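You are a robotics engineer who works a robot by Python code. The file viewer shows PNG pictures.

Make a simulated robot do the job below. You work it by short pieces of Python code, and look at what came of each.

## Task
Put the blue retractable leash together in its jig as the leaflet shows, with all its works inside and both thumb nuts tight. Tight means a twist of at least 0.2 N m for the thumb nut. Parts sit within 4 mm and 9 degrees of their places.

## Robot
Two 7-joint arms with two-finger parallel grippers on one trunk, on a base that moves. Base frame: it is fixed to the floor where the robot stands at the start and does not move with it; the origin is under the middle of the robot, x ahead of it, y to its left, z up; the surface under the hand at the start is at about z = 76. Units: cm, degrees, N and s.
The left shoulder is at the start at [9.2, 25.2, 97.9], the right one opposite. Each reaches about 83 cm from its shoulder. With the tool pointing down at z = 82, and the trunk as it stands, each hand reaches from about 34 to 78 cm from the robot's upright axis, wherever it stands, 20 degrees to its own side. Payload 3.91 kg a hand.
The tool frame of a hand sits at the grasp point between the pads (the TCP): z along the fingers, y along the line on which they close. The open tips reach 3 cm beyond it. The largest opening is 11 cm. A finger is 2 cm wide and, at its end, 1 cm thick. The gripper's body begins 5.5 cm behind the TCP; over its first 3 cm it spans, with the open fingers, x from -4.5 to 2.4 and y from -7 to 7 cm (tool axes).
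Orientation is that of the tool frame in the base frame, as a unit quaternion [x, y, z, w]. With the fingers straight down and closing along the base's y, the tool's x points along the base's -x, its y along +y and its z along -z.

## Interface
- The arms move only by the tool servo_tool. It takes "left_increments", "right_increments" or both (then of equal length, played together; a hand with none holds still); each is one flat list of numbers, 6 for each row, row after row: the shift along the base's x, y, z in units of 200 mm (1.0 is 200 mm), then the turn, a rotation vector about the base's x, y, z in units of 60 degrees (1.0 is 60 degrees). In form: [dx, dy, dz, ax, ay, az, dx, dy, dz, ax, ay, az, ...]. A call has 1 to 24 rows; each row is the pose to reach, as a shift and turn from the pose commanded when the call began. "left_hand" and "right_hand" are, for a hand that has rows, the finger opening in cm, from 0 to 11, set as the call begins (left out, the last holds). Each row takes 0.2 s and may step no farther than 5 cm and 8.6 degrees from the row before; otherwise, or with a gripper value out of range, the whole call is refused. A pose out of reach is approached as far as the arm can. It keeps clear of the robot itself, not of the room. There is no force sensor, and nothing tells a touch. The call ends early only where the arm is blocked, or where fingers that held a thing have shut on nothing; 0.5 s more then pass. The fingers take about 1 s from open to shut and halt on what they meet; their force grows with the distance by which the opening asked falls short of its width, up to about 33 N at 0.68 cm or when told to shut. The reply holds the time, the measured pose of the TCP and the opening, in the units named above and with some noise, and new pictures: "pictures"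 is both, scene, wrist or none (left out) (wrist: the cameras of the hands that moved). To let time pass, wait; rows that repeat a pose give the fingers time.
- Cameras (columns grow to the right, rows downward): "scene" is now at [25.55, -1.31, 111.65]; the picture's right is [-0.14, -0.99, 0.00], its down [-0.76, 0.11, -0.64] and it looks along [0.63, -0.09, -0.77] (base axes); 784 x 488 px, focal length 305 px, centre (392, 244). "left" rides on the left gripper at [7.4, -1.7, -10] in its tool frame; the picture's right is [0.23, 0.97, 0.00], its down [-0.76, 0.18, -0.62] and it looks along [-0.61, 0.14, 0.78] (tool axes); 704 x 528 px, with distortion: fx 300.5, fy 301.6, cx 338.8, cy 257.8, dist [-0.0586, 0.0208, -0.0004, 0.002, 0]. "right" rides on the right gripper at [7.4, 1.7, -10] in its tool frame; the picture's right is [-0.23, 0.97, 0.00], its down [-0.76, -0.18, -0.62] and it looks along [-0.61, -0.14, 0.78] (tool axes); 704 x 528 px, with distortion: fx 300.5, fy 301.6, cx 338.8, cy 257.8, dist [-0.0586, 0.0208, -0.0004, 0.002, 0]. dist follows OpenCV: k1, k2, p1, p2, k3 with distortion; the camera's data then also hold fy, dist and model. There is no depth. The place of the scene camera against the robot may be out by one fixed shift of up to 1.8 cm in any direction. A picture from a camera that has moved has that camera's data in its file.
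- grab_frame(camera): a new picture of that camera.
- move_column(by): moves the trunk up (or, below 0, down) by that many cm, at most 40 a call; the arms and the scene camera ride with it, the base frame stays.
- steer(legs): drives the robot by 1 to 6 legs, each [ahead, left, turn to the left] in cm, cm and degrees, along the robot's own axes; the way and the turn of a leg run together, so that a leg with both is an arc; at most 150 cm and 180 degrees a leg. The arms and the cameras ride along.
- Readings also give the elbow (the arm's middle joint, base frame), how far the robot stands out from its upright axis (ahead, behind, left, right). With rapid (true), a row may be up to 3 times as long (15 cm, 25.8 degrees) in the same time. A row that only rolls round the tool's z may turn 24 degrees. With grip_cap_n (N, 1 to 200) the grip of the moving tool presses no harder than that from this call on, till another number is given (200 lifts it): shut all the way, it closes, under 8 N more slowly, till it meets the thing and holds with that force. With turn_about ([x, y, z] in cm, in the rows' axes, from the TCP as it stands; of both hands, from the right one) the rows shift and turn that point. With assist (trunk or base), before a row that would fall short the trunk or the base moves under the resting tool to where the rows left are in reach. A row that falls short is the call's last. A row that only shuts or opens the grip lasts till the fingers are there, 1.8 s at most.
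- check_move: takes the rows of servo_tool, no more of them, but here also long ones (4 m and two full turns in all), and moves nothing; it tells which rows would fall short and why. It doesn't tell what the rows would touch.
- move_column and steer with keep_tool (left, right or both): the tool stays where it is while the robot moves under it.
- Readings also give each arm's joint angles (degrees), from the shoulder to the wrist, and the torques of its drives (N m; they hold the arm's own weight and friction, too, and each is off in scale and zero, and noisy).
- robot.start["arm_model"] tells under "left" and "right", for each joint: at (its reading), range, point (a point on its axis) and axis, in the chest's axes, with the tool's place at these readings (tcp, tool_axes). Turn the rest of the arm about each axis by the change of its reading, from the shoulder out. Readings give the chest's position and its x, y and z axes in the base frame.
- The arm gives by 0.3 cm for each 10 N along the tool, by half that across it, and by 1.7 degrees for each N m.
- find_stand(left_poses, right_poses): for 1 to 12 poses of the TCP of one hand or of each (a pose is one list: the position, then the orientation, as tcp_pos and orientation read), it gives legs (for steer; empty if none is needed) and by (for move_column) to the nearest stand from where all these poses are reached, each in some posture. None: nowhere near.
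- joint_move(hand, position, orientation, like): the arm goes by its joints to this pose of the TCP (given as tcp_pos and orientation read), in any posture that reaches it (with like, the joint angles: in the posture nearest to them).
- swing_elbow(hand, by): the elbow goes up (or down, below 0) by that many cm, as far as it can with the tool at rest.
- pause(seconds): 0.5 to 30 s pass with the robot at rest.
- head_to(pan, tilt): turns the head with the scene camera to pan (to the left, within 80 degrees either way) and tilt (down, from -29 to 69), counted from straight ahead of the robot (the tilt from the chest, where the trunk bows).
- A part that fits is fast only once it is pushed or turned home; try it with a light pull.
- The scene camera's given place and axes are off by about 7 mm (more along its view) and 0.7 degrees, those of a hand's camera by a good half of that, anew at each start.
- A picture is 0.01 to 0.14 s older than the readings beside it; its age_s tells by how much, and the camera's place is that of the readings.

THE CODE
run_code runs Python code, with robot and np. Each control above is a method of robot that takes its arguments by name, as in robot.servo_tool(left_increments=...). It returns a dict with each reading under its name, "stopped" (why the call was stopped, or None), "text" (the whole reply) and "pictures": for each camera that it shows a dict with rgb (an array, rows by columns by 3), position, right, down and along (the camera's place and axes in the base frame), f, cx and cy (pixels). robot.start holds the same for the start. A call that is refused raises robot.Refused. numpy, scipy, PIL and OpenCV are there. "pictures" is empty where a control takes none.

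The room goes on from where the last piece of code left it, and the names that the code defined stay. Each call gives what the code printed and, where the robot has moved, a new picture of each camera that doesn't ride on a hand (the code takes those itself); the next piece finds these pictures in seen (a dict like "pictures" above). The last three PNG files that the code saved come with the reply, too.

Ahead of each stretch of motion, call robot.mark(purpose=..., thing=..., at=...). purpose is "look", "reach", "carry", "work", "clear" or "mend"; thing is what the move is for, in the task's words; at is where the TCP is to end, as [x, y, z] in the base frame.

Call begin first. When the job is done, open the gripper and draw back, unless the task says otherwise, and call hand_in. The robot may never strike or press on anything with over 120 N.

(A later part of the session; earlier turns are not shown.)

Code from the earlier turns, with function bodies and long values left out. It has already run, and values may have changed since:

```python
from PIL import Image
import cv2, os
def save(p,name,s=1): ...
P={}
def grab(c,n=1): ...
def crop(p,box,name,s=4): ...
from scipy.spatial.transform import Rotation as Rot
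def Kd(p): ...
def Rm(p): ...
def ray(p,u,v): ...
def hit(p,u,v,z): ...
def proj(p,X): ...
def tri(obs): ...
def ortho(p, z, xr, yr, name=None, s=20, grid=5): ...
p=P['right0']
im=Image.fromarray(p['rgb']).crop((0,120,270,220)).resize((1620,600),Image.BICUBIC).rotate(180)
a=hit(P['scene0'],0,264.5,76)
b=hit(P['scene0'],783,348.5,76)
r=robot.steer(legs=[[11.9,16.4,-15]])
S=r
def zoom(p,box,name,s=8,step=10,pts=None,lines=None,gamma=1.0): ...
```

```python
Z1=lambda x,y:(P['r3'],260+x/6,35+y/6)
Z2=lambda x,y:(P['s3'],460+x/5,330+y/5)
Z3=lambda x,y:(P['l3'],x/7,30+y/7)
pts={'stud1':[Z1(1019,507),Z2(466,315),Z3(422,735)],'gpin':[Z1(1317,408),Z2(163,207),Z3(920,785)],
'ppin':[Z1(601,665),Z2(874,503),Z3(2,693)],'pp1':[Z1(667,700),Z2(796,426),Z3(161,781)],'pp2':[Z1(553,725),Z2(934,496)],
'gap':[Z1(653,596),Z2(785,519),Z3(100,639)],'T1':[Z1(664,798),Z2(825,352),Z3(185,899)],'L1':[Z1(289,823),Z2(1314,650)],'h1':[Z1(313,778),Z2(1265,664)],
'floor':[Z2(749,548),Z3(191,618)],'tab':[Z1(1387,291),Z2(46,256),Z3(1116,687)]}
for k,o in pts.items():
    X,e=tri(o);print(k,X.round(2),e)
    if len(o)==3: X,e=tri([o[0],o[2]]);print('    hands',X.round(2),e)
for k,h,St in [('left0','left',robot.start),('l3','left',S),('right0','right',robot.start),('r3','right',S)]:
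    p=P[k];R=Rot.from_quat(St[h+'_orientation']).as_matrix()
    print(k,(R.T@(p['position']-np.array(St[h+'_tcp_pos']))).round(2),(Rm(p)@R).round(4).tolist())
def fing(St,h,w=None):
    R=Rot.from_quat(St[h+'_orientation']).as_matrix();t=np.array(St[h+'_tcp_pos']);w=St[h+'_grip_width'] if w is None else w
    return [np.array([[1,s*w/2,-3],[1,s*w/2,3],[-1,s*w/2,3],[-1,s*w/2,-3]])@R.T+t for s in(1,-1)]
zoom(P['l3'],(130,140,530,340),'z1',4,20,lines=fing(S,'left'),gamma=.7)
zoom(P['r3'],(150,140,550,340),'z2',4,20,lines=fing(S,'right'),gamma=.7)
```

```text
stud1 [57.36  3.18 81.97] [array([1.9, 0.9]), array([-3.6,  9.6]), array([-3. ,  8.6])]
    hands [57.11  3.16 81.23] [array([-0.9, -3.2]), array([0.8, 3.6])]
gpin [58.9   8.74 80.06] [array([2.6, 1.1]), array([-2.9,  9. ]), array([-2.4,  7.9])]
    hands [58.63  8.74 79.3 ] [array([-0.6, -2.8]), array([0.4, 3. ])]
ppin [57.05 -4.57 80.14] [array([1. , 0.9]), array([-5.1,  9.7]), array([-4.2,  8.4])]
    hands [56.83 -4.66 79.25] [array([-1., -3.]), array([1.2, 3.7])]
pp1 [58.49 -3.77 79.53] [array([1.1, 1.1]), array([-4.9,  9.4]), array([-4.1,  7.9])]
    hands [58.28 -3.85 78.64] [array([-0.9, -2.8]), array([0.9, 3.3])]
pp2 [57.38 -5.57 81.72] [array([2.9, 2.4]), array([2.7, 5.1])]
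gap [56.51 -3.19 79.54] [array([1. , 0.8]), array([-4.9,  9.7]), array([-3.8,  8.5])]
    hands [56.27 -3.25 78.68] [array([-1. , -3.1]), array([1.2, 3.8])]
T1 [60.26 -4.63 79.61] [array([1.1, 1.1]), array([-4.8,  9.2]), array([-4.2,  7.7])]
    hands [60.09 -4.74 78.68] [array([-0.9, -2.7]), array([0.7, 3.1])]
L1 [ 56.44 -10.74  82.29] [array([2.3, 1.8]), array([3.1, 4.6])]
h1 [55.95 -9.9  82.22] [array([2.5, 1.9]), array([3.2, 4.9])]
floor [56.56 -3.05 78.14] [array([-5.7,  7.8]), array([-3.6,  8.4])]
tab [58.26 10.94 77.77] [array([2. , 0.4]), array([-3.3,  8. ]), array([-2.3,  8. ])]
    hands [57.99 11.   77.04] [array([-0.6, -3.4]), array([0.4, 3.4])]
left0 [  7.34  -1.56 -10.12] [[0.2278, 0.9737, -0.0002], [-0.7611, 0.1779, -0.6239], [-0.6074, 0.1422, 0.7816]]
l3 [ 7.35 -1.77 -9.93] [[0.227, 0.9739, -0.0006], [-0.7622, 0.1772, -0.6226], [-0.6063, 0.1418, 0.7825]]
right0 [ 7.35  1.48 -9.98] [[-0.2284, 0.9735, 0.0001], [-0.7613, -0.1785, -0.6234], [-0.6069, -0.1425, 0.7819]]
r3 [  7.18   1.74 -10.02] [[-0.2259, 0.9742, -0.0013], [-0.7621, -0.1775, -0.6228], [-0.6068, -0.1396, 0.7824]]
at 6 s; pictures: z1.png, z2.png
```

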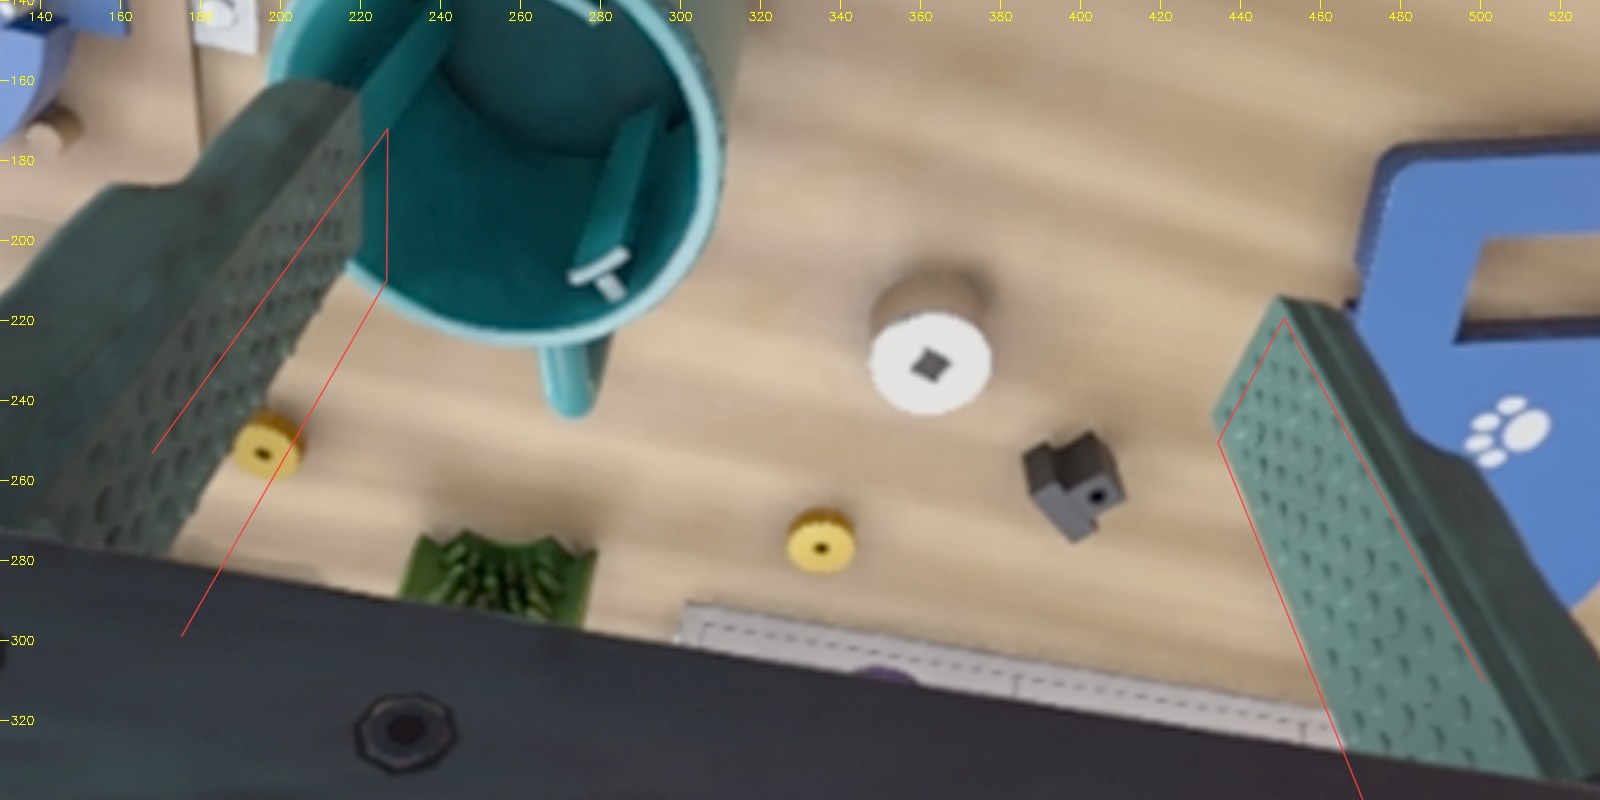

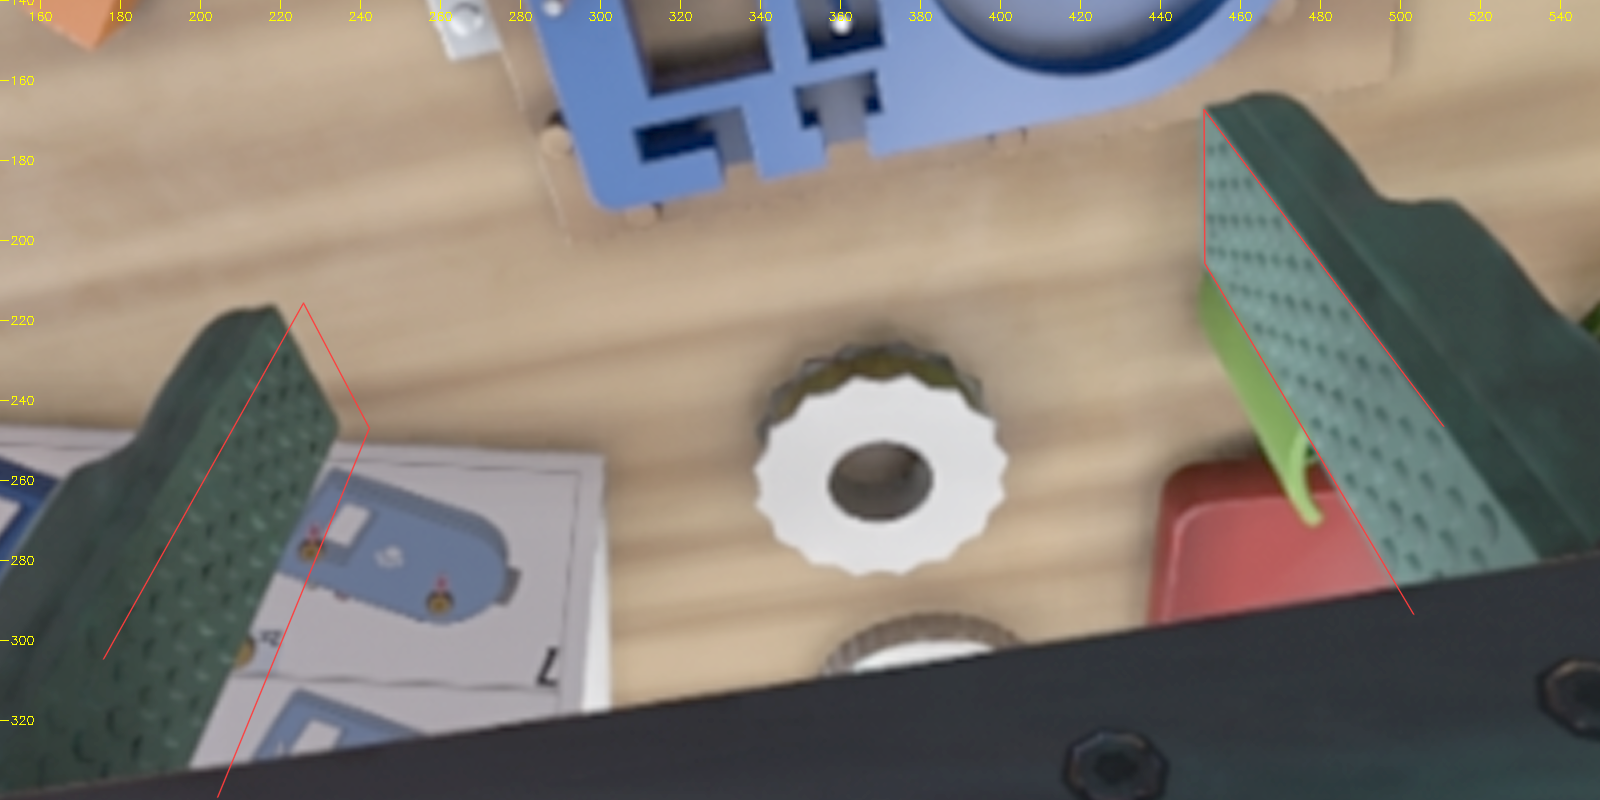

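```python
from scipy.optimize import least_squares
from scipy.ndimage import map_coordinates
for k in P: print(k,P[k]['position'],P[k]['along'])
CAM={'scene0':'scene','s1':'scene','s2':'scene','s3':'scene','left0':'left','l3':'left','right0':'right','r3':'right'}
for k in P: P[k]['cam']=CAM[k]
def orth(M):
    U,_,V=np.linalg.svd(M);return U@V
NOM={'left':(np.array([7.36,-1.72,-10.0]),orth(np.array([[0.2281,0.9736,0],[-0.7612,0.1783,-0.6236],[-0.6071,0.1423,0.7817]]))),
     'right':(np.array([7.36,1.72,-10.0]),orth(np.array([[-0.2281,0.9736,0],[-0.7612,-0.1783,-0.6236],[-0.6071,-0.1423,0.7817]])))}
def toolpose(p):
    t,Rc=NOM[p['cam']]; R=orth(Rm(p)).T@Rc
    return np.array(p['position'])-R@t,R
for k in ['left0','l3','right0','r3']:
    t,R=toolpose(P[k]);print(k,t.round(2),Rot.from_matrix(R).as_quat().round(4))
CAL={c:np.zeros(6) for c in['scene','left','right']}
def cor(p,cal=None):
    c=(CAL if cal is None else cal)[p['cam']]
    R=orth(Rm(p)); q=dict(p)
    q['position']=np.array(p['position'])+R.T@c[:3]
    R2=Rot.from_rotvec(np.radians(c[3:])).as_matrix()@R
    q['right'],q['down'],q['along']=R2
    return q
def o(k,u,v): return (P[k],u,v)
pts.update({'drum':[o('l3',362.5,231.2),o('s3',340.3,256.8)],'nut2':[o('l3',335.3,277),o('s3',381.8,235.3),o('r3',666.3,179.8)],
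'nut1':[o('l3',195.8,253.5),o('s3',491.8,278.8),o('s2',370+623/4-.4,130+413/4-.4)],'ch':[o('l3',536.3,187.8),o('s3',213.8,255.3)],
'spool':[o('s3',653.8,316.3),o('r3',370.3,260.3),o('s2',370+1186/4-.4,130+591/4-.4),o('scene0',407.5,143.3),o('s1',213.5,276)],
'pawl':[o('r3',174.5,121.3),o('right0',270-184/6-.5,220-382/6-.5),o('scene0',536,264),o('s1',372.3,345)],
'stud2':[Z1(169,640),o('right0',550-1250/6-.5,265-368/6-.5),o('s1',263.5,344.3),o('s2',690.3,393.5)]})
pts['stud1']+=[o('s2',370+715/4-.4,130+670/4-.4),o('s1',115,390.3),o('scene0',329.3,201.8)]
pts['ppin']+=[o('right0',550-921/6-.5,265-287/6-.5)]
FP={'left':[((1,-1),220,162.5),((-1,-1),220.3,201.5),((1,1),449.8,213.8),((-1,1),433,244)],'right':[((1,1),451,166.7),((-1,1),451,206),((1,-1),218.3,216),((-1,-1),234.8,246.8)]}
names=list(pts)
def unpack(x):
    return {c:x[6*i:6*i+6] for i,c in enumerate(['scene','left','right'])},x[18:21],x[21:].reshape(-1,3)
def res(x):
    cal,fg,X=unpack(x);r=[]
    for n,Xi in zip(names,X):
        for p,u,v in pts[n]: r+=list((proj(cor(p,cal),Xi)[0]-[u,v])/0.5)
    for h,k in[('left','l3'),('right','r3')]:
        t,R=toolpose(P[k])
        for (sx,sy),u,v in FP[h]: r+=list((proj(cor(P[k],cal),t+R@[sx*fg[0],sy*(5.5+fg[1]),fg[2]])[0]-[u,v])/0.5)
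    r+=list(cal['scene']/[.8,.8,1,.5,.5,.5])+list(cal['left']/.3)+list(cal['right']/.3)+list((fg-[1,0,3])/[.1,.1,.3])
    return np.array(r)
x0=np.r_[np.zeros(18),1,0,3,np.concatenate([tri(pts[n])[0] for n in names])]
sol=least_squares(res,x0,loss='soft_l1')
cal,fg,X=unpack(sol.x);sd=np.sqrt(np.diag(np.linalg.inv(sol.jac.T@sol.jac)))
print({c:v.round(2) for c,v in cal.items()},fg.round(2),np.sqrt(np.mean(sol.fun**2)));print(sd[:24].round(2))
for n,Xi in zip(names,X): print(n,Xi.round(2),[ (proj(cor(p,cal),Xi)[0]-[u,v]).round(1).tolist() for p,u,v in pts[n]])
```

```text
scene0 [ 25.55  -1.31 111.65] [ 0.6307 -0.0895 -0.7708]
left0 [ 30.26  24.97 111.17] [ 0.6074  0.1422 -0.7816]
right0 [ 34.92  -7.69 114.59] [ 0.6069 -0.1425 -0.7819]
s1 [ 24.44  -7.34 114.4 ] [ 0.6083 -0.5489 -0.5733]
s2 [ 25.15   5.76 113.54] [ 0.6461  0.4214 -0.6364]
s3 [ 39.7   13.89 113.54] [ 0.7321  0.2425 -0.6366]
l3 [ 49.35  31.1  111.01] [ 0.6224 -0.018  -0.7825]
r3 [ 45.87  -1.5  114.56] [ 0.5507 -0.2917 -0.782 ]
left0 [ 37.62  26.69 101.17] [2.e-04 1.e+00 1.e-04 1.e-04]
l3 [ 56.89  30.88 101.  ] [ 1.295e-01  9.916e-01  2.000e-04 -6.000e-04]
right0 [ 42.28  -9.41 104.59] [ 1.e-04  1.e+00 -0.e+00 -1.e-04]
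r3 [ 52.55  -5.03 104.56] [ 1.278e-01  9.918e-01 -2.000e-04 -3.000e-04]
{'scene': array([ 0.23,  1.2 ,  0.77, -0.06,  0.69, -0.14]), 'left': array([ 0.01,  0.28,  0.02,  1.06, -0.44,  0.38]), 'right': array([ 0.26,  0.33,  0.24,  0.09, -0.17,  0.26])} [ 0.97 -0.01  2.5 ] 0.6480745242329786
[0.11 0.24 0.15 0.17 0.11 0.07 0.04 0.18 0.18 0.21 0.14 0.09 0.05 0.18
 0.18 0.19 0.15 0.08 0.02 0.06 0.28 0.08 0.06 0.25]
stud1 [57.9   3.23 81.3 ] [[0.2, -0.4], [0.2, 0.1], [0.1, 0.1], [-0.0, 1.5], [-0.1, -0.2], [0.1, -0.6]]
gpin [59.43  8.82 79.38] [[0.3, 0.3], [0.1, 0.3], [0.0, -0.1]]
ppin [57.73 -4.65 79.27] [[-0.1, -0.0], [0.1, 0.2], [0.1, 0.2], [0.3, 0.1]]
pp1 [59.18 -3.83 78.67] [[-0.0, 0.2], [-0.1, 0.0], [-0.1, -0.1]]
pp2 [58.53 -6.05 78.8 ] [[-0.0, -0.0], [-0.0, -0.0]]
gap [57.15 -3.23 78.73] [[-0.0, -0.1], [-0.1, 0.2], [-0.1, 0.4]]
T1 [61.   -4.71 78.72] [[-0.0, 0.1], [-0.1, -0.0], [-0.0, -0.1]]
L1 [ 57.76 -11.82  78.88] [[-0.4, -0.2], [-0.0, -0.2]]
h1 [ 57.2  -10.87  78.9 ] [[-0.1, -0.1], [-0.0, -0.1]]
floor [57.22 -3.28 77.08] [[0.0, -0.0], [0.0, -0.0]]
tab [58.79 11.04 77.05] [[-0.3, -0.1], [-0.6, -0.1], [-0.2, 0.2]]
drum [71.8  33.8  79.01] [[-0.1, 0.2], [-0.2, 0.2]]
nut2 [81.09 30.03 77.55] [[0.0, -0.3], [0.1, -0.1], [0.1, 0.2]]
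nut1 [75.97  9.94 77.65] [[0.0, -0.4], [-0.1, -0.3], [0.4, -0.0]]
ch [66.43 55.01 78.02] [[-0.1, 0.1], [-0.1, 0.1]]
spool [ 74.26 -10.68  78.92] [[-0.0, -0.2], [-0.3, 0.1], [0.1, 0.1], [-0.0, -0.0], [-0.2, 0.3]]
pawl [ 45.34 -22.39  78.53] [[-0.2, -0.1], [0.2, 0.6], [-0.2, -0.3], [0.8, 0.5]]
stud2 [ 53.06 -11.28  81.07] [[0.1, -0.1], [0.1, -0.3], [0.4, -0.2], [0.0, -0.2]]
at 6 s; pictures: none, as the robot has not moved
```

```python
CAL={c:v.copy() for c,v in cal.items()}
XP=dict(zip(names,X))
def Rz(d): return Rot.from_euler('z',d,degrees=True).as_matrix()
q=cor(P['r3'])
cl={'h':[(196,358),(410,305),(499,737),(313,778)],'p':[(500,467),(628,439),(637,499),(706,483),(722,583),(653,596),(667,700),(553,725)],
'T':[(529,761),(655,733),(664,798),(638,804),(648,868),(581,882),(568,819),(540,825)],'L':[(289,823),(453,787),(481,902),(427,912),(411,852),(302,877)],'g':[(1267,355),(1336,343),(1330,449),(1258,463)],'o':[(120,560),(600,172),(900,820)]}
W={k:np.array([hit(q,260+x/6,35+y/6,78.8) for x,y in v]) for k,v in cl.items()}
d=W['h'][2]-W['h'][1]+W['h'][3]-W['h'][0];yaw=np.degrees(np.arctan2(d[1],d[0]))-90;print(yaw)
o0=np.array([*XP['stud1'][:2],0])
for k in W: print(k,((W[k]-o0)@Rz(yaw))[:,:2].round(2).tolist())
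for k in['gpin','ppin','stud2','tab']: print(k,((XP[k]-o0)@Rz(yaw)).round(2))
```

```text
-105.41307162935232
h [[13.81, -4.89], [9.86, -4.89], [9.89, 3.08], [13.78, 3.11]]
p [[8.85, -1.91], [6.45, -1.89], [6.46, -0.83], [5.16, -0.84], [5.1, 1.02], [6.43, 0.99], [6.47, 3.05], [8.78, 3.07]]
T [[9.39, 3.7], [6.8, 3.66], [6.82, 5.05], [7.37, 5.06], [7.38, 6.5], [8.82, 6.52], [8.84, 5.08], [9.43, 5.09]]
L [[14.53, 3.94], [11.02, 3.91], [10.99, 6.52], [12.17, 6.5], [12.19, 5.1], [14.58, 5.15]]
g [[-5.03, -0.97], [-6.25, -0.92], [-6.26, 0.89], [-4.95, 0.87]]
o [[16.27, -1.85], [6.24, -6.19], [2.09, 6.53]]
gpin [-5.790e+00 -1.000e-02  7.938e+01]
ppin [ 7.64  1.92 79.27]
stud2 [15.28 -0.82 81.07]
tab [-7.76 -1.22 77.05]
at 6 s; pictures: none, as the robot has not moved
```

```python
lib=r'''
def seg(a,b,step=0.2,m=0.15,n=None):
    a=np.array(a,float);b=np.array(b,float);L=np.linalg.norm(b-a)+1e-9
    t=np.linspace(min(m/L,.4),1-min(m/L,.4),n)
    return a+t[:,None]*(b-a),np.tile((b-a)/L,(n,1))
def arc(c,r,a0,a1,n):
    t=np.radians(np.linspace(a0,a1,n))
    return np.array(c,float)+r*np.stack([np.cos(t),np.sin(t),0*t],1),np.stack([-np.sin(t),np.cos(t),0*t],1)
def cat(L): return np.concatenate([l[0] for l in L]),np.concatenate([l[1] for l in L])
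def pl(P2,z,ns,m=0.15):
    return [seg([*P2[i],z],[*P2[(i+1)%len(P2)],z],n=n,m=m) for i,n in enumerate(ns) if n]
def frame(m):
    R=Rot.from_rotvec(np.radians([m.get('rx',0),m.get('ry',0),0])).as_matrix()@Rz(m['yaw'])
    return np.array([m['x'],m['y'],m['z']]),R
def toW(m,X):
    t,R=frame(m);return np.array(X,float)@R.T+t
def toL(m,X):
    t,R=frame(m);return (np.array(X,float)-t)@R
def shell_edges(m,c=None):
    g=m;Ri=g['Ri'];Ro=g['Ro'];L=[]
    L+=[arc([0,0,0],Ri,15,166,40),arc([0,0,0],Ri,194,346,30),arc([0,0,0],Ro,190,270,20),arc([0,0,0],Ro,92,170,20)]
    L+=[seg([0,-Ro,0],[g['A']-1.2,-Ro,0],n=30),seg([g['A'],-Ro+1.2,0],[g['A'],Ro-1.2,0],n=25),seg([0,Ro,0],[g['ts0'],Ro,0],n=20),seg([g['ls1'],Ro,0],[g['A']-1.2,Ro,0],n=8)]
    L+=pl([(g['h0'],g['hb0']),(g['h1'],g['hb0']),(g['h1'],g['hb1']),(g['h0'],g['hb1'])],0,[10,20,10,20])
    L+=pl([(Ri,g['gb0']),(g['p0'],g['gb0']),(g['p0'],g['pb0']),(g['p1'],g['pb0']),(g['p1'],g['pb1']),(g['p0'],g['pb1']),(g['p0'],g['gb1']),(Ri,g['gb1'])],0,[4,3,7,14,7,6,4])
    L+=pl([(g['ts0'],Ro),(g['ts0'],g['tb1']),(g['t0'],g['tb1']),(g['t0'],g['tb0']),(g['t1'],g['tb0']),(g['t1'],g['tb1']),(g['ts1'],g['tb1']),(g['ts1'],Ro),
           (g['l0'],Ro),(g['l0'],g['lb0']),(g['l1'],g['lb0']),(g['l1'],g['lb1']),(g['ls1'],g['lb1']),(g['ls1'],Ro)],0,[4,2,4,8,4,2,4,6,8,10,4,7,4])
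    L+=[seg([-Ri,s*g['gg'],0],[-Ro+.1,s*g['gg'],0],n=4) for s in(1,-1)]
    return cat(L)
def handmask(p,w):
    # True where the hand's own body or fingers cover the picture
    H,Wd=p['rgb'].shape[:2];M=np.zeros((H,Wd),np.uint8)
    if p['cam']=='left': cv2.fillPoly(M,[np.array([(0,310),(65,248),(120,252),(125,266),(560,333),(620,415),(704,500),(704,528),(0,528)])],1)
    if p['cam']=='right': cv2.fillPoly(M,[np.array([(0,450),(30,425),(92,334),(135,331),(548,272),(600,262),(668,345),(704,400),(704,528),(0,528)])],1)
    if p['cam']!='scene':
        t,R=toolpose(p)
        for B in fingerboxes(t,R,w): cv2.fillConvexPoly(M,cv2.convexHull(proj(cor(p),B).astype(np.int32)),1)
    return M
def fingerboxes(t,R,w):
    out=[]
    for s in(1,-1):
        for z0,z1,th in[(0,2.7,1.05),(-5.5,1.0,1.75)]:
            out.append(np.array([[x,s*(w/2+y),z] for x in(-1.05,1.05) for y in(-.03,th) for z in(z0,z1)])@R.T+t)
    return out
def box(m,ar,br,zr): return toW(m,[[a,b,z] for a in ar for b in br for z in zr])
def cyl(c,r,z0,z1): return np.array([[c[0]+r*np.cos(t),c[1]+r*np.sin(t),z] for t in np.linspace(0,6.28,24) for z in(z0,z1)])
def addmask(p,hulls):
    if 'mask' not in p: p['mask']=handmask(p,p.get('w',11))
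    for B in hulls:
        uv=proj(cor(p),B)
        if (uv>-5e3).all(): cv2.fillConvexPoly(p['mask'],cv2.convexHull(np.clip(uv,-3000,3000).astype(np.int32)),1)
def cor(p,cal=None,dp=None):
    c=(CAL if cal is None else cal)[p['cam']]
    if 'R0' not in p: p['R0']=orth(Rm(p));p['p0']=np.array(p['position'],float)
    R=p['R0']; q=dict(p)
    dp=p.get('dp',np.zeros(6)) if dp is None else dp
    q['position']=p['p0']+R.T@c[:3]+dp[:3]
    R2=Rot.from_rotvec(np.radians(c[3:])).as_matrix()@R@Rot.from_rotvec(np.radians(dp[3:])).as_matrix().T
    q['right'],q['down'],q['along']=R2
    return q
def wedges(fn,m,cpos):
    t,R=frame(m);X,T=fn(m,(cpos-t)@R)[:2];return X@R.T+t,T@R.T
def measure(p,fn,m,rad=2.5,thr=4,extra=None):
    q=cor(p);t,R=frame(m);E=fn(m,(q['position']-t)@R);X=E[0]@R.T+t;T=E[1]@R.T
    vis=E[2] if len(E)>2 else np.ones(len(X),bool)
    uv=proj(q,X);tv=proj(q,X+0.02*T)-uv;tv/=np.linalg.norm(tv,axis=1)[:,None]+1e-12;nv=np.stack([-tv[:,1],tv[:,0]],1)
    H,Wd=p['rgb'].shape[:2]
    if 'mask' not in p: addmask(p,[])
    M=p['mask'].copy()
    for B in (extra or []):
        u=proj(q,B)
        if (u>-5e3).all(): cv2.fillConvexPoly(M,cv2.convexHull(np.clip(u,-3000,3000).astype(np.int32)),1)
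    M=cv2.dilate(M,np.ones((5,5),np.uint8))
    cc=(X-q['position'])@Rm(q).T
    ok=vis&(uv[:,0]>4)&(uv[:,0]<Wd-5)&(uv[:,1]>4)&(uv[:,1]<H-5)&(np.hypot(cc[:,0],cc[:,1])<1.7*cc[:,2])
    ii=np.clip(np.round(uv).astype(int),0,[Wd-1,H-1]);ok&=M[ii[:,1],ii[:,0]]==0
    s=np.arange(-rad-.5,rad+.51,.25)
    if 'sp' not in p:
        from scipy.ndimage import spline_filter
        p['sp']=[spline_filter(cv2.GaussianBlur(p['rgb'][...,c].astype(float),(0,0),0.6)) for c in range(3)]
    prof=0
    for dt in(-1,0,1):
        G=uv[:,None,:]+s[None,:,None]*nv[:,None,:]+dt*tv[:,None,:]
        prof=prof+np.stack([map_coordinates(p['sp'][c],[np.clip(G[...,1],0,H-1),np.clip(G[...,0],0,Wd-1)],order=3,prefilter=False) for c in range(3)],-1)/3
    g=np.linalg.norm(prof[:,2:]-prof[:,:-2],axis=2)/0.5;ss=s[1:-1]
    pk=np.zeros_like(g,bool);pk[:,1:-1]=(g[:,1:-1]>=g[:,2:])&(g[:,1:-1]>g[:,:-2])
    sc=np.where(pk,np.sqrt(g)*np.exp(-.5*(ss/(rad*.7))**2),0);j=np.clip(sc.argmax(1),1,len(ss)-2);a=np.arange(len(j))
    ok&=(sc.max(1)>0)&(g[a,j]>thr)
    d=ss[j]+.25*np.clip(.5*(g[a,j-1]-g[a,j+1])/(g[a,j-1]-2*g[a,j]+g[a,j+1]-1e-9),-1,1)
    idx=np.where(ok)[0]
    return idx,(uv+d[:,None]*nv)[idx],nv[idx],np.clip(g[a,j][idx]/15,.3,1)
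def fit(terms,free,rads=(4,2.5,1.5),pics=(),cams=(),prior=None,verbose=True,sig=.5,psig=(.1,.1,.1,.12,.12,.12)):
    # terms: (picture, edge fn, model, occluders); free: [(model,[keys])]
    def setx(x):
        i=0
        for m,ks in free:
            for k in ks: m[k]=float(x[i]);i+=1
        for p in pics: p['dp']=x[i:i+6].copy();i+=6
        for c in cams: CAL[c]=x[i:i+6].copy();i+=6
    for rad in rads:
        x0=np.array([m[k] for m,ks in free for k in ks]+[v for p in pics for v in p.get('dp',np.zeros(6))]+[v for c in cams for v in CAL[c]],float)
        Ms=[measure(t[0],t[1],t[2],rad,extra=t[3] if len(t)>3 else None) for t in terms]
        def rs():
            out=[]
            for t,(idx,mm,nv,w) in zip(terms,Ms):
                q=cor(t[0]);X,_=wedges(t[1],t[2],q['position'])
                out.append(((proj(q,X[idx])-mm)*nv).sum(1) if len(idx) else np.zeros(0))
            return out
        def f(dx):
            setx(x0+dx);c=max(sig,rad/3)
            r=[np.sign(e)*np.sqrt(np.log1p((e/c)**2))*M[3] for e,M in zip(rs(),Ms)]
            r+=[p['dp']/np.array(psig) for p in pics]
            if prior: r.append(np.array(prior(),float))
            r.append(dx*0.02)
            return np.concatenate(r)
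        def jac(dx):
            f0=f(dx);J=np.zeros((len(f0),len(dx)))
            for i in range(len(dx)):
                d=dx.copy();d[i]+=1e-4;J[:,i]=(f(d)-f0)/1e-4
            return J
        s=least_squares(f,np.zeros(len(x0)),jac,method='lm',max_nfev=12,xtol=1e-4,ftol=1e-5);setx(x0+s.x)
    sd=np.sqrt(np.diag(np.linalg.pinv(s.jac.T@s.jac)))
    if verbose:
        print(' n/med:',[(t[0].get('name'),len(e),round(float(np.median(abs(e))),2) if len(e) else None) for t,e in zip(terms,rs())])
        i=0
        for m,ks in free:
            print('  ',' '.join('%s=%.2f(%.2f)'%(k,m[k],sd[i+j]) for j,k in enumerate(ks)));i+=len(ks)
        for p in pics:
            if verbose!=2: print('   dp',p.get('name'),p['dp'].round(2))
            i+=6
        for c in cams: print('   cal',c,CAL[c].round(2),sd[i:i+6].round(2));i+=6
def show(p,items,name,pad=25,s=None,box=None,gamma=1.0,extra=None):
    q=cor(p);U=[]
    for fn,m in items:
        t,R=frame(m);E=fn(m,(q['position']-t)@R);X=E[0]@R.T+t
        if len(E)>2: X=X[E[2]]
        U.append(proj(q,X))
    H,Wd=p['rgb'].shape[:2]
    if box is None:
        u=U[0];box=(max(0,u[:,0].min()-pad),max(0,u[:,1].min()-pad),min(Wd,u[:,0].max()+pad),min(H,u[:,1].max()+pad))
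    box=[int(b) for b in box]
    if s is None: s=int(max(2,min(12,1300//(box[2]-box[0]),900//(box[3]-box[1]))))
    im=zoom(q,box,None,s,20,gamma=gamma,lines=extra)
    for u,col in zip(U,[(255,0,0),(0,255,0),(255,0,255),(0,255,255),(255,255,0),(255,128,0),(255,255,255)]):
        for a in u:
            if abs(a).max()<3000: cv2.circle(im,tuple(np.round((a-box[:2])*s*16).astype(int).tolist()),24,col,-1,cv2.LINE_AA,4)
    if name: Image.fromarray(im).save(name+'.png')
    return im
'''
exec(lib)
for k in P: P[k]['name']=k
SH=dict(x=57.9,y=3.23,z=78.75,yaw=-105.4,Ri=5.15,Ro=6.35,A=16.27,h0=9.87,h1=13.8,hb0=-4.9,hb1=3.08,gb0=-.84,gb1=1.0,p0=6.45,p1=8.82,pb0=-1.9,pb1=3.06,t0=6.8,t1=9.4,tb0=3.68,tb1=5.07,ts0=7.37,ts1=8.83,l0=11,l1=14.55,lb0=3.92,lb1=5.12,ls1=12.18,gg=.9)
for k in['hb0','hb1','gb0','gb1','pb0','pb1','tb0','tb1','lb0','lb1']: SH[k]-=.12
SH['x']+=.12
FG=dict(hw=.97,dy=0,tz=2.6)
FOBS=[(P[k],sx,sy,u,v,11.0) for h,k in[('left','l3'),('right','r3')] for (sx,sy),u,v in FP[h]]
PT={n:dict(x=v[0],y=v[1],z=v[2]) for n,v in XP.items() if n in('drum','nut1','nut2','ch','spool','pawl','stud1','stud2','ppin','gpin','floor','tab')}
def gprior():
    r=[];C={}
    for n,m in PT.items():
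        for p,u,v in pts[n]:
            if p['name'] not in C: C[p['name']]=cor(p)
            e=(proj(C[p['name']],[m['x'],m['y'],m['z']])[0]-[u,v])/0.5; r+=list(np.sign(e)*np.sqrt(4*np.log1p(e*e/4)))
    for p,sx,sy,u,v,w in FOBS:
        t,R=toolpose(p); r+=list((proj(cor(p,dp=np.zeros(6)),t+R@[sx*FG['hw'],sy*(w/2+FG['dy']),FG['tz']])[0]-[u,v])/0.5)
    r+=list(CAL['scene']/[.8,.8,1,.5,.5,.5])+list(CAL['left']/.3)+list(CAL['right']/.3)+[(FG['hw']-1)/.1,FG['dy']/.1,(FG['tz']-3)/.3]
    return r
ks=['scene0','s1','s2','s3','left0','l3','right0','r3']
import time;t0=time.time()
fit([(P[k],shell_edges,SH) for k in ks],[(SH,list(SH)),(FG,list(FG))]+[(m,'xyz') for m in PT.values()],rads=(2.5,1.5),pics=[P[k] for k in ks],cams=list(CAL),prior=gprior)
print(time.time()-t0)
for n,m in PT.items(): print(n,toL(SH,[m['x'],m['y'],m['z']]).round(2))
show(P['r3'],[(shell_edges,SH)],'z1');show(P['s3'],[(shell_edges,SH)],'z2')
```

```text
n/med: [('scene0', 373, 0.12), ('s1', 373, 0.09), ('s2', 373, 0.1), ('s3', 294, 0.1), ('left0', 220, 0.1), ('l3', 187, 0.09), ('right0', 301, 0.11), ('r3', 373, 0.09)]
   x=57.74(0.13) y=3.21(0.07) z=78.69(0.22) yaw=-105.05(0.09) Ri=5.18(0.02) Ro=6.39(0.02) A=16.51(0.05) h0=9.81(0.03) h1=13.79(0.04) hb0=-4.97(0.02) hb1=2.99(0.01) gb0=-0.89(0.01) gb1=0.89(0.01) p0=6.41(0.02) p1=8.78(0.03) pb0=-1.99(0.01) pb1=2.99(0.01) t0=6.82(0.02) t1=9.38(0.03) tb0=3.62(0.02) tb1=4.98(0.02) ts0=7.38(0.03) ts1=8.79(0.03) l0=11.02(0.03) l1=14.58(0.05) lb0=3.84(0.02) lb1=4.98(0.02) ls1=12.21(0.04) gg=0.90(0.01)
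   hw=0.98(0.01) dy=0.05(0.06) tz=2.74(0.19)
   x=57.76(0.13) y=3.22(0.07) z=81.20(0.22)
   x=59.26(0.13) y=8.84(0.07) z=79.32(0.23)
   x=57.53(0.13) y=-4.59(0.09) z=79.27(0.22)
   x=57.01(0.13) y=-3.21(0.11) z=77.09(0.24)
   x=58.60(0.13) y=11.05(0.07) z=77.00(0.24)
   x=71.67(0.26) y=33.78(0.12) z=78.82(0.33)
   x=80.86(0.24) y=29.99(0.12) z=77.41(0.26)
   x=75.82(0.22) y=9.91(0.10) z=77.43(0.26)
   x=66.49(0.29) y=55.19(0.38) z=77.59(0.45)
   x=74.15(0.22) y=-10.75(0.13) z=78.73(0.24)
   x=45.16(0.11) y=-22.26(0.14) z=78.65(0.24)
   x=52.87(0.13) y=-11.25(0.10) z=81.04(0.23)
   dp scene0 [ 0.08 -0.03  0.02 -0.02  0.01 -0.01]
   dp s1 [-0.09 -0.04  0.05 -0.    0.04  0.05]
   dp s2 [-0.02  0.07 -0.04  0.03  0.01 -0.04]
   dp s3 [-0.07  0.04 -0.05  0.04 -0.01  0.02]
   dp left0 [-0.03 -0.08 -0.06 -0.01  0.04  0.  ]
   dp l3 [ 0.14 -0.01  0.03 -0.02 -0.1   0.06]
   dp right0 [ 0.07  0.06  0.01  0.06 -0.01  0.04]
   dp r3 [-0.05  0.04  0.06 -0.02  0.02 -0.05]
   cal scene [ 0.11  1.17  0.85  0.18  0.49 -0.12] [0.08 0.15 0.15 0.08 0.1  0.09]
   cal left [ 0.04  0.33  0.07  0.39 -0.34  0.26] [0.03 0.11 0.16 0.12 0.11 0.08]
   cal right [ 0.29  0.23  0.28 -0.01 -0.07  0.32] [0.04 0.11 0.16 0.14 0.13 0.09]
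14.956907272338867
stud1 [-0.01  0.01  2.51]
gpin [-5.83 -0.    0.63]
ppin [7.59 1.82 0.58]
floor [ 6.39  0.96 -1.6 ]
tab [-7.8  -1.21 -1.69]
drum [-33.13   5.51   0.13]
nut2 [-31.86  15.37  -1.28]
nut1 [-11.16  15.72  -1.26]
ch [-52.47  -5.06  -1.1 ]
spool [ 9.22 19.46  0.04]
pawl [27.87 -5.54 -0.04]
stud2 [15.23 -0.95  2.35]
at 6 s; pictures: z1.png, z2.png
```

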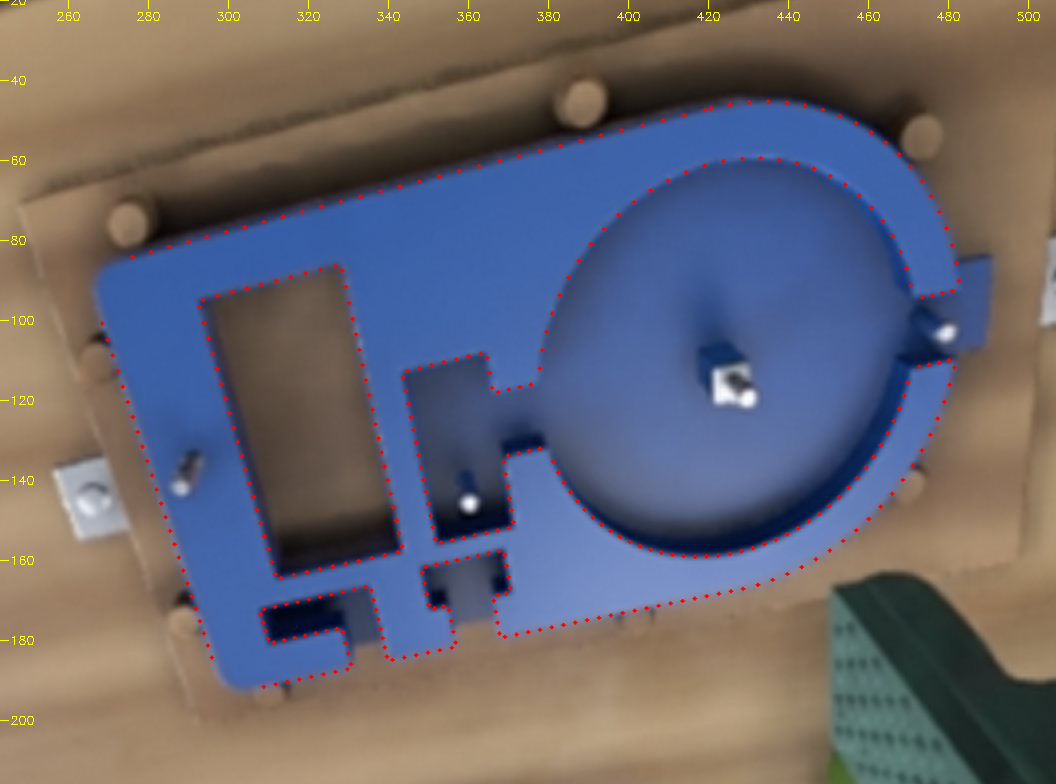

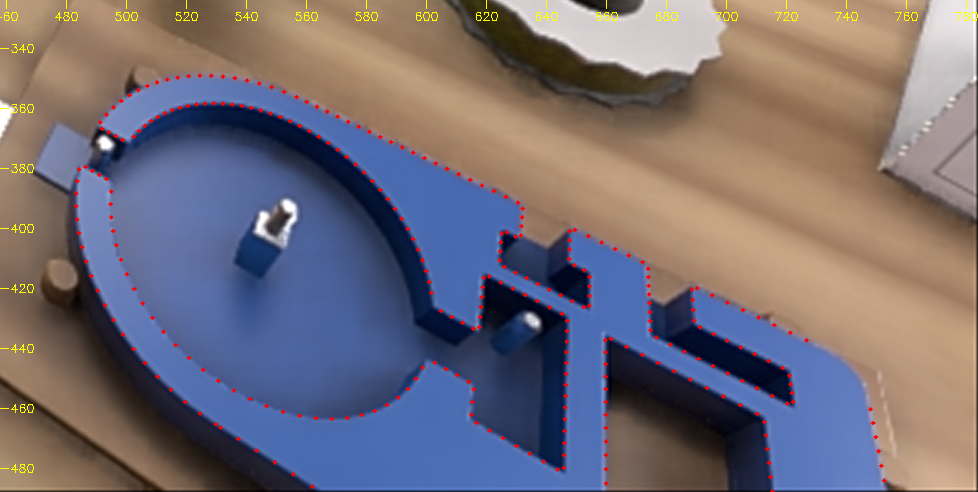

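```python
SH.update(Ri=5.19,Ro=6.4,A=16.58,h0=9.8,h1=13.8,hb0=-5,hb1=3,gb0=-.9,gb1=.9,p0=6.41,p1=8.79,pb0=-2,pb1=2.99,t0=6.81,t1=9.39,tb0=3.61,tb1=4.99,ts0=7.4,ts1=8.8,l0=11.01,l1=14.59,lb0=3.82,lb1=4.99,ls1=12.2,gg=.9)
def tile(ims,name,cols=3):
    h=max(i.shape[0] for i in ims);w=max(i.shape[1] for i in ims);rows=(len(ims)+cols-1)//cols
    o=np.zeros((rows*h,min(cols,len(ims))*w,3),np.uint8)
    for k,i in enumerate(ims): o[k//cols*h:k//cols*h+i.shape[0],k%cols*w:k%cols*w+i.shape[1]]=i
    Image.fromarray(o).save(name+'.png')
def around(p,X,r=30,s=8,gamma=1,**kw):
    q=cor(p);u,v=np.round(proj(q,X)[0]).astype(int)
    return zoom(q,(u-r,v-r,u+r,v+r),None,s,10,gamma=gamma,**kw)
G=hit(cor(P['l3']),404,264,78.7);print(G)
tile([around(P[k],G-[0,0,1],25,10,.55) for k in['l3','right0','scene0','s2','s3']]+[around(P['l3'],[71.67,33.78,78],25,10)],'z1')
ortho(cor(P['l3']),77.7,(50,95),(0,70),'z2',20)
ortho(cor(P['r3']),78.7,(35,85),(-55,15),'z3',20)
```

```text
[77.42863697 39.83756428 78.7       ]
at 6 s; pictures: z1.png, z2.png, z3.png
```

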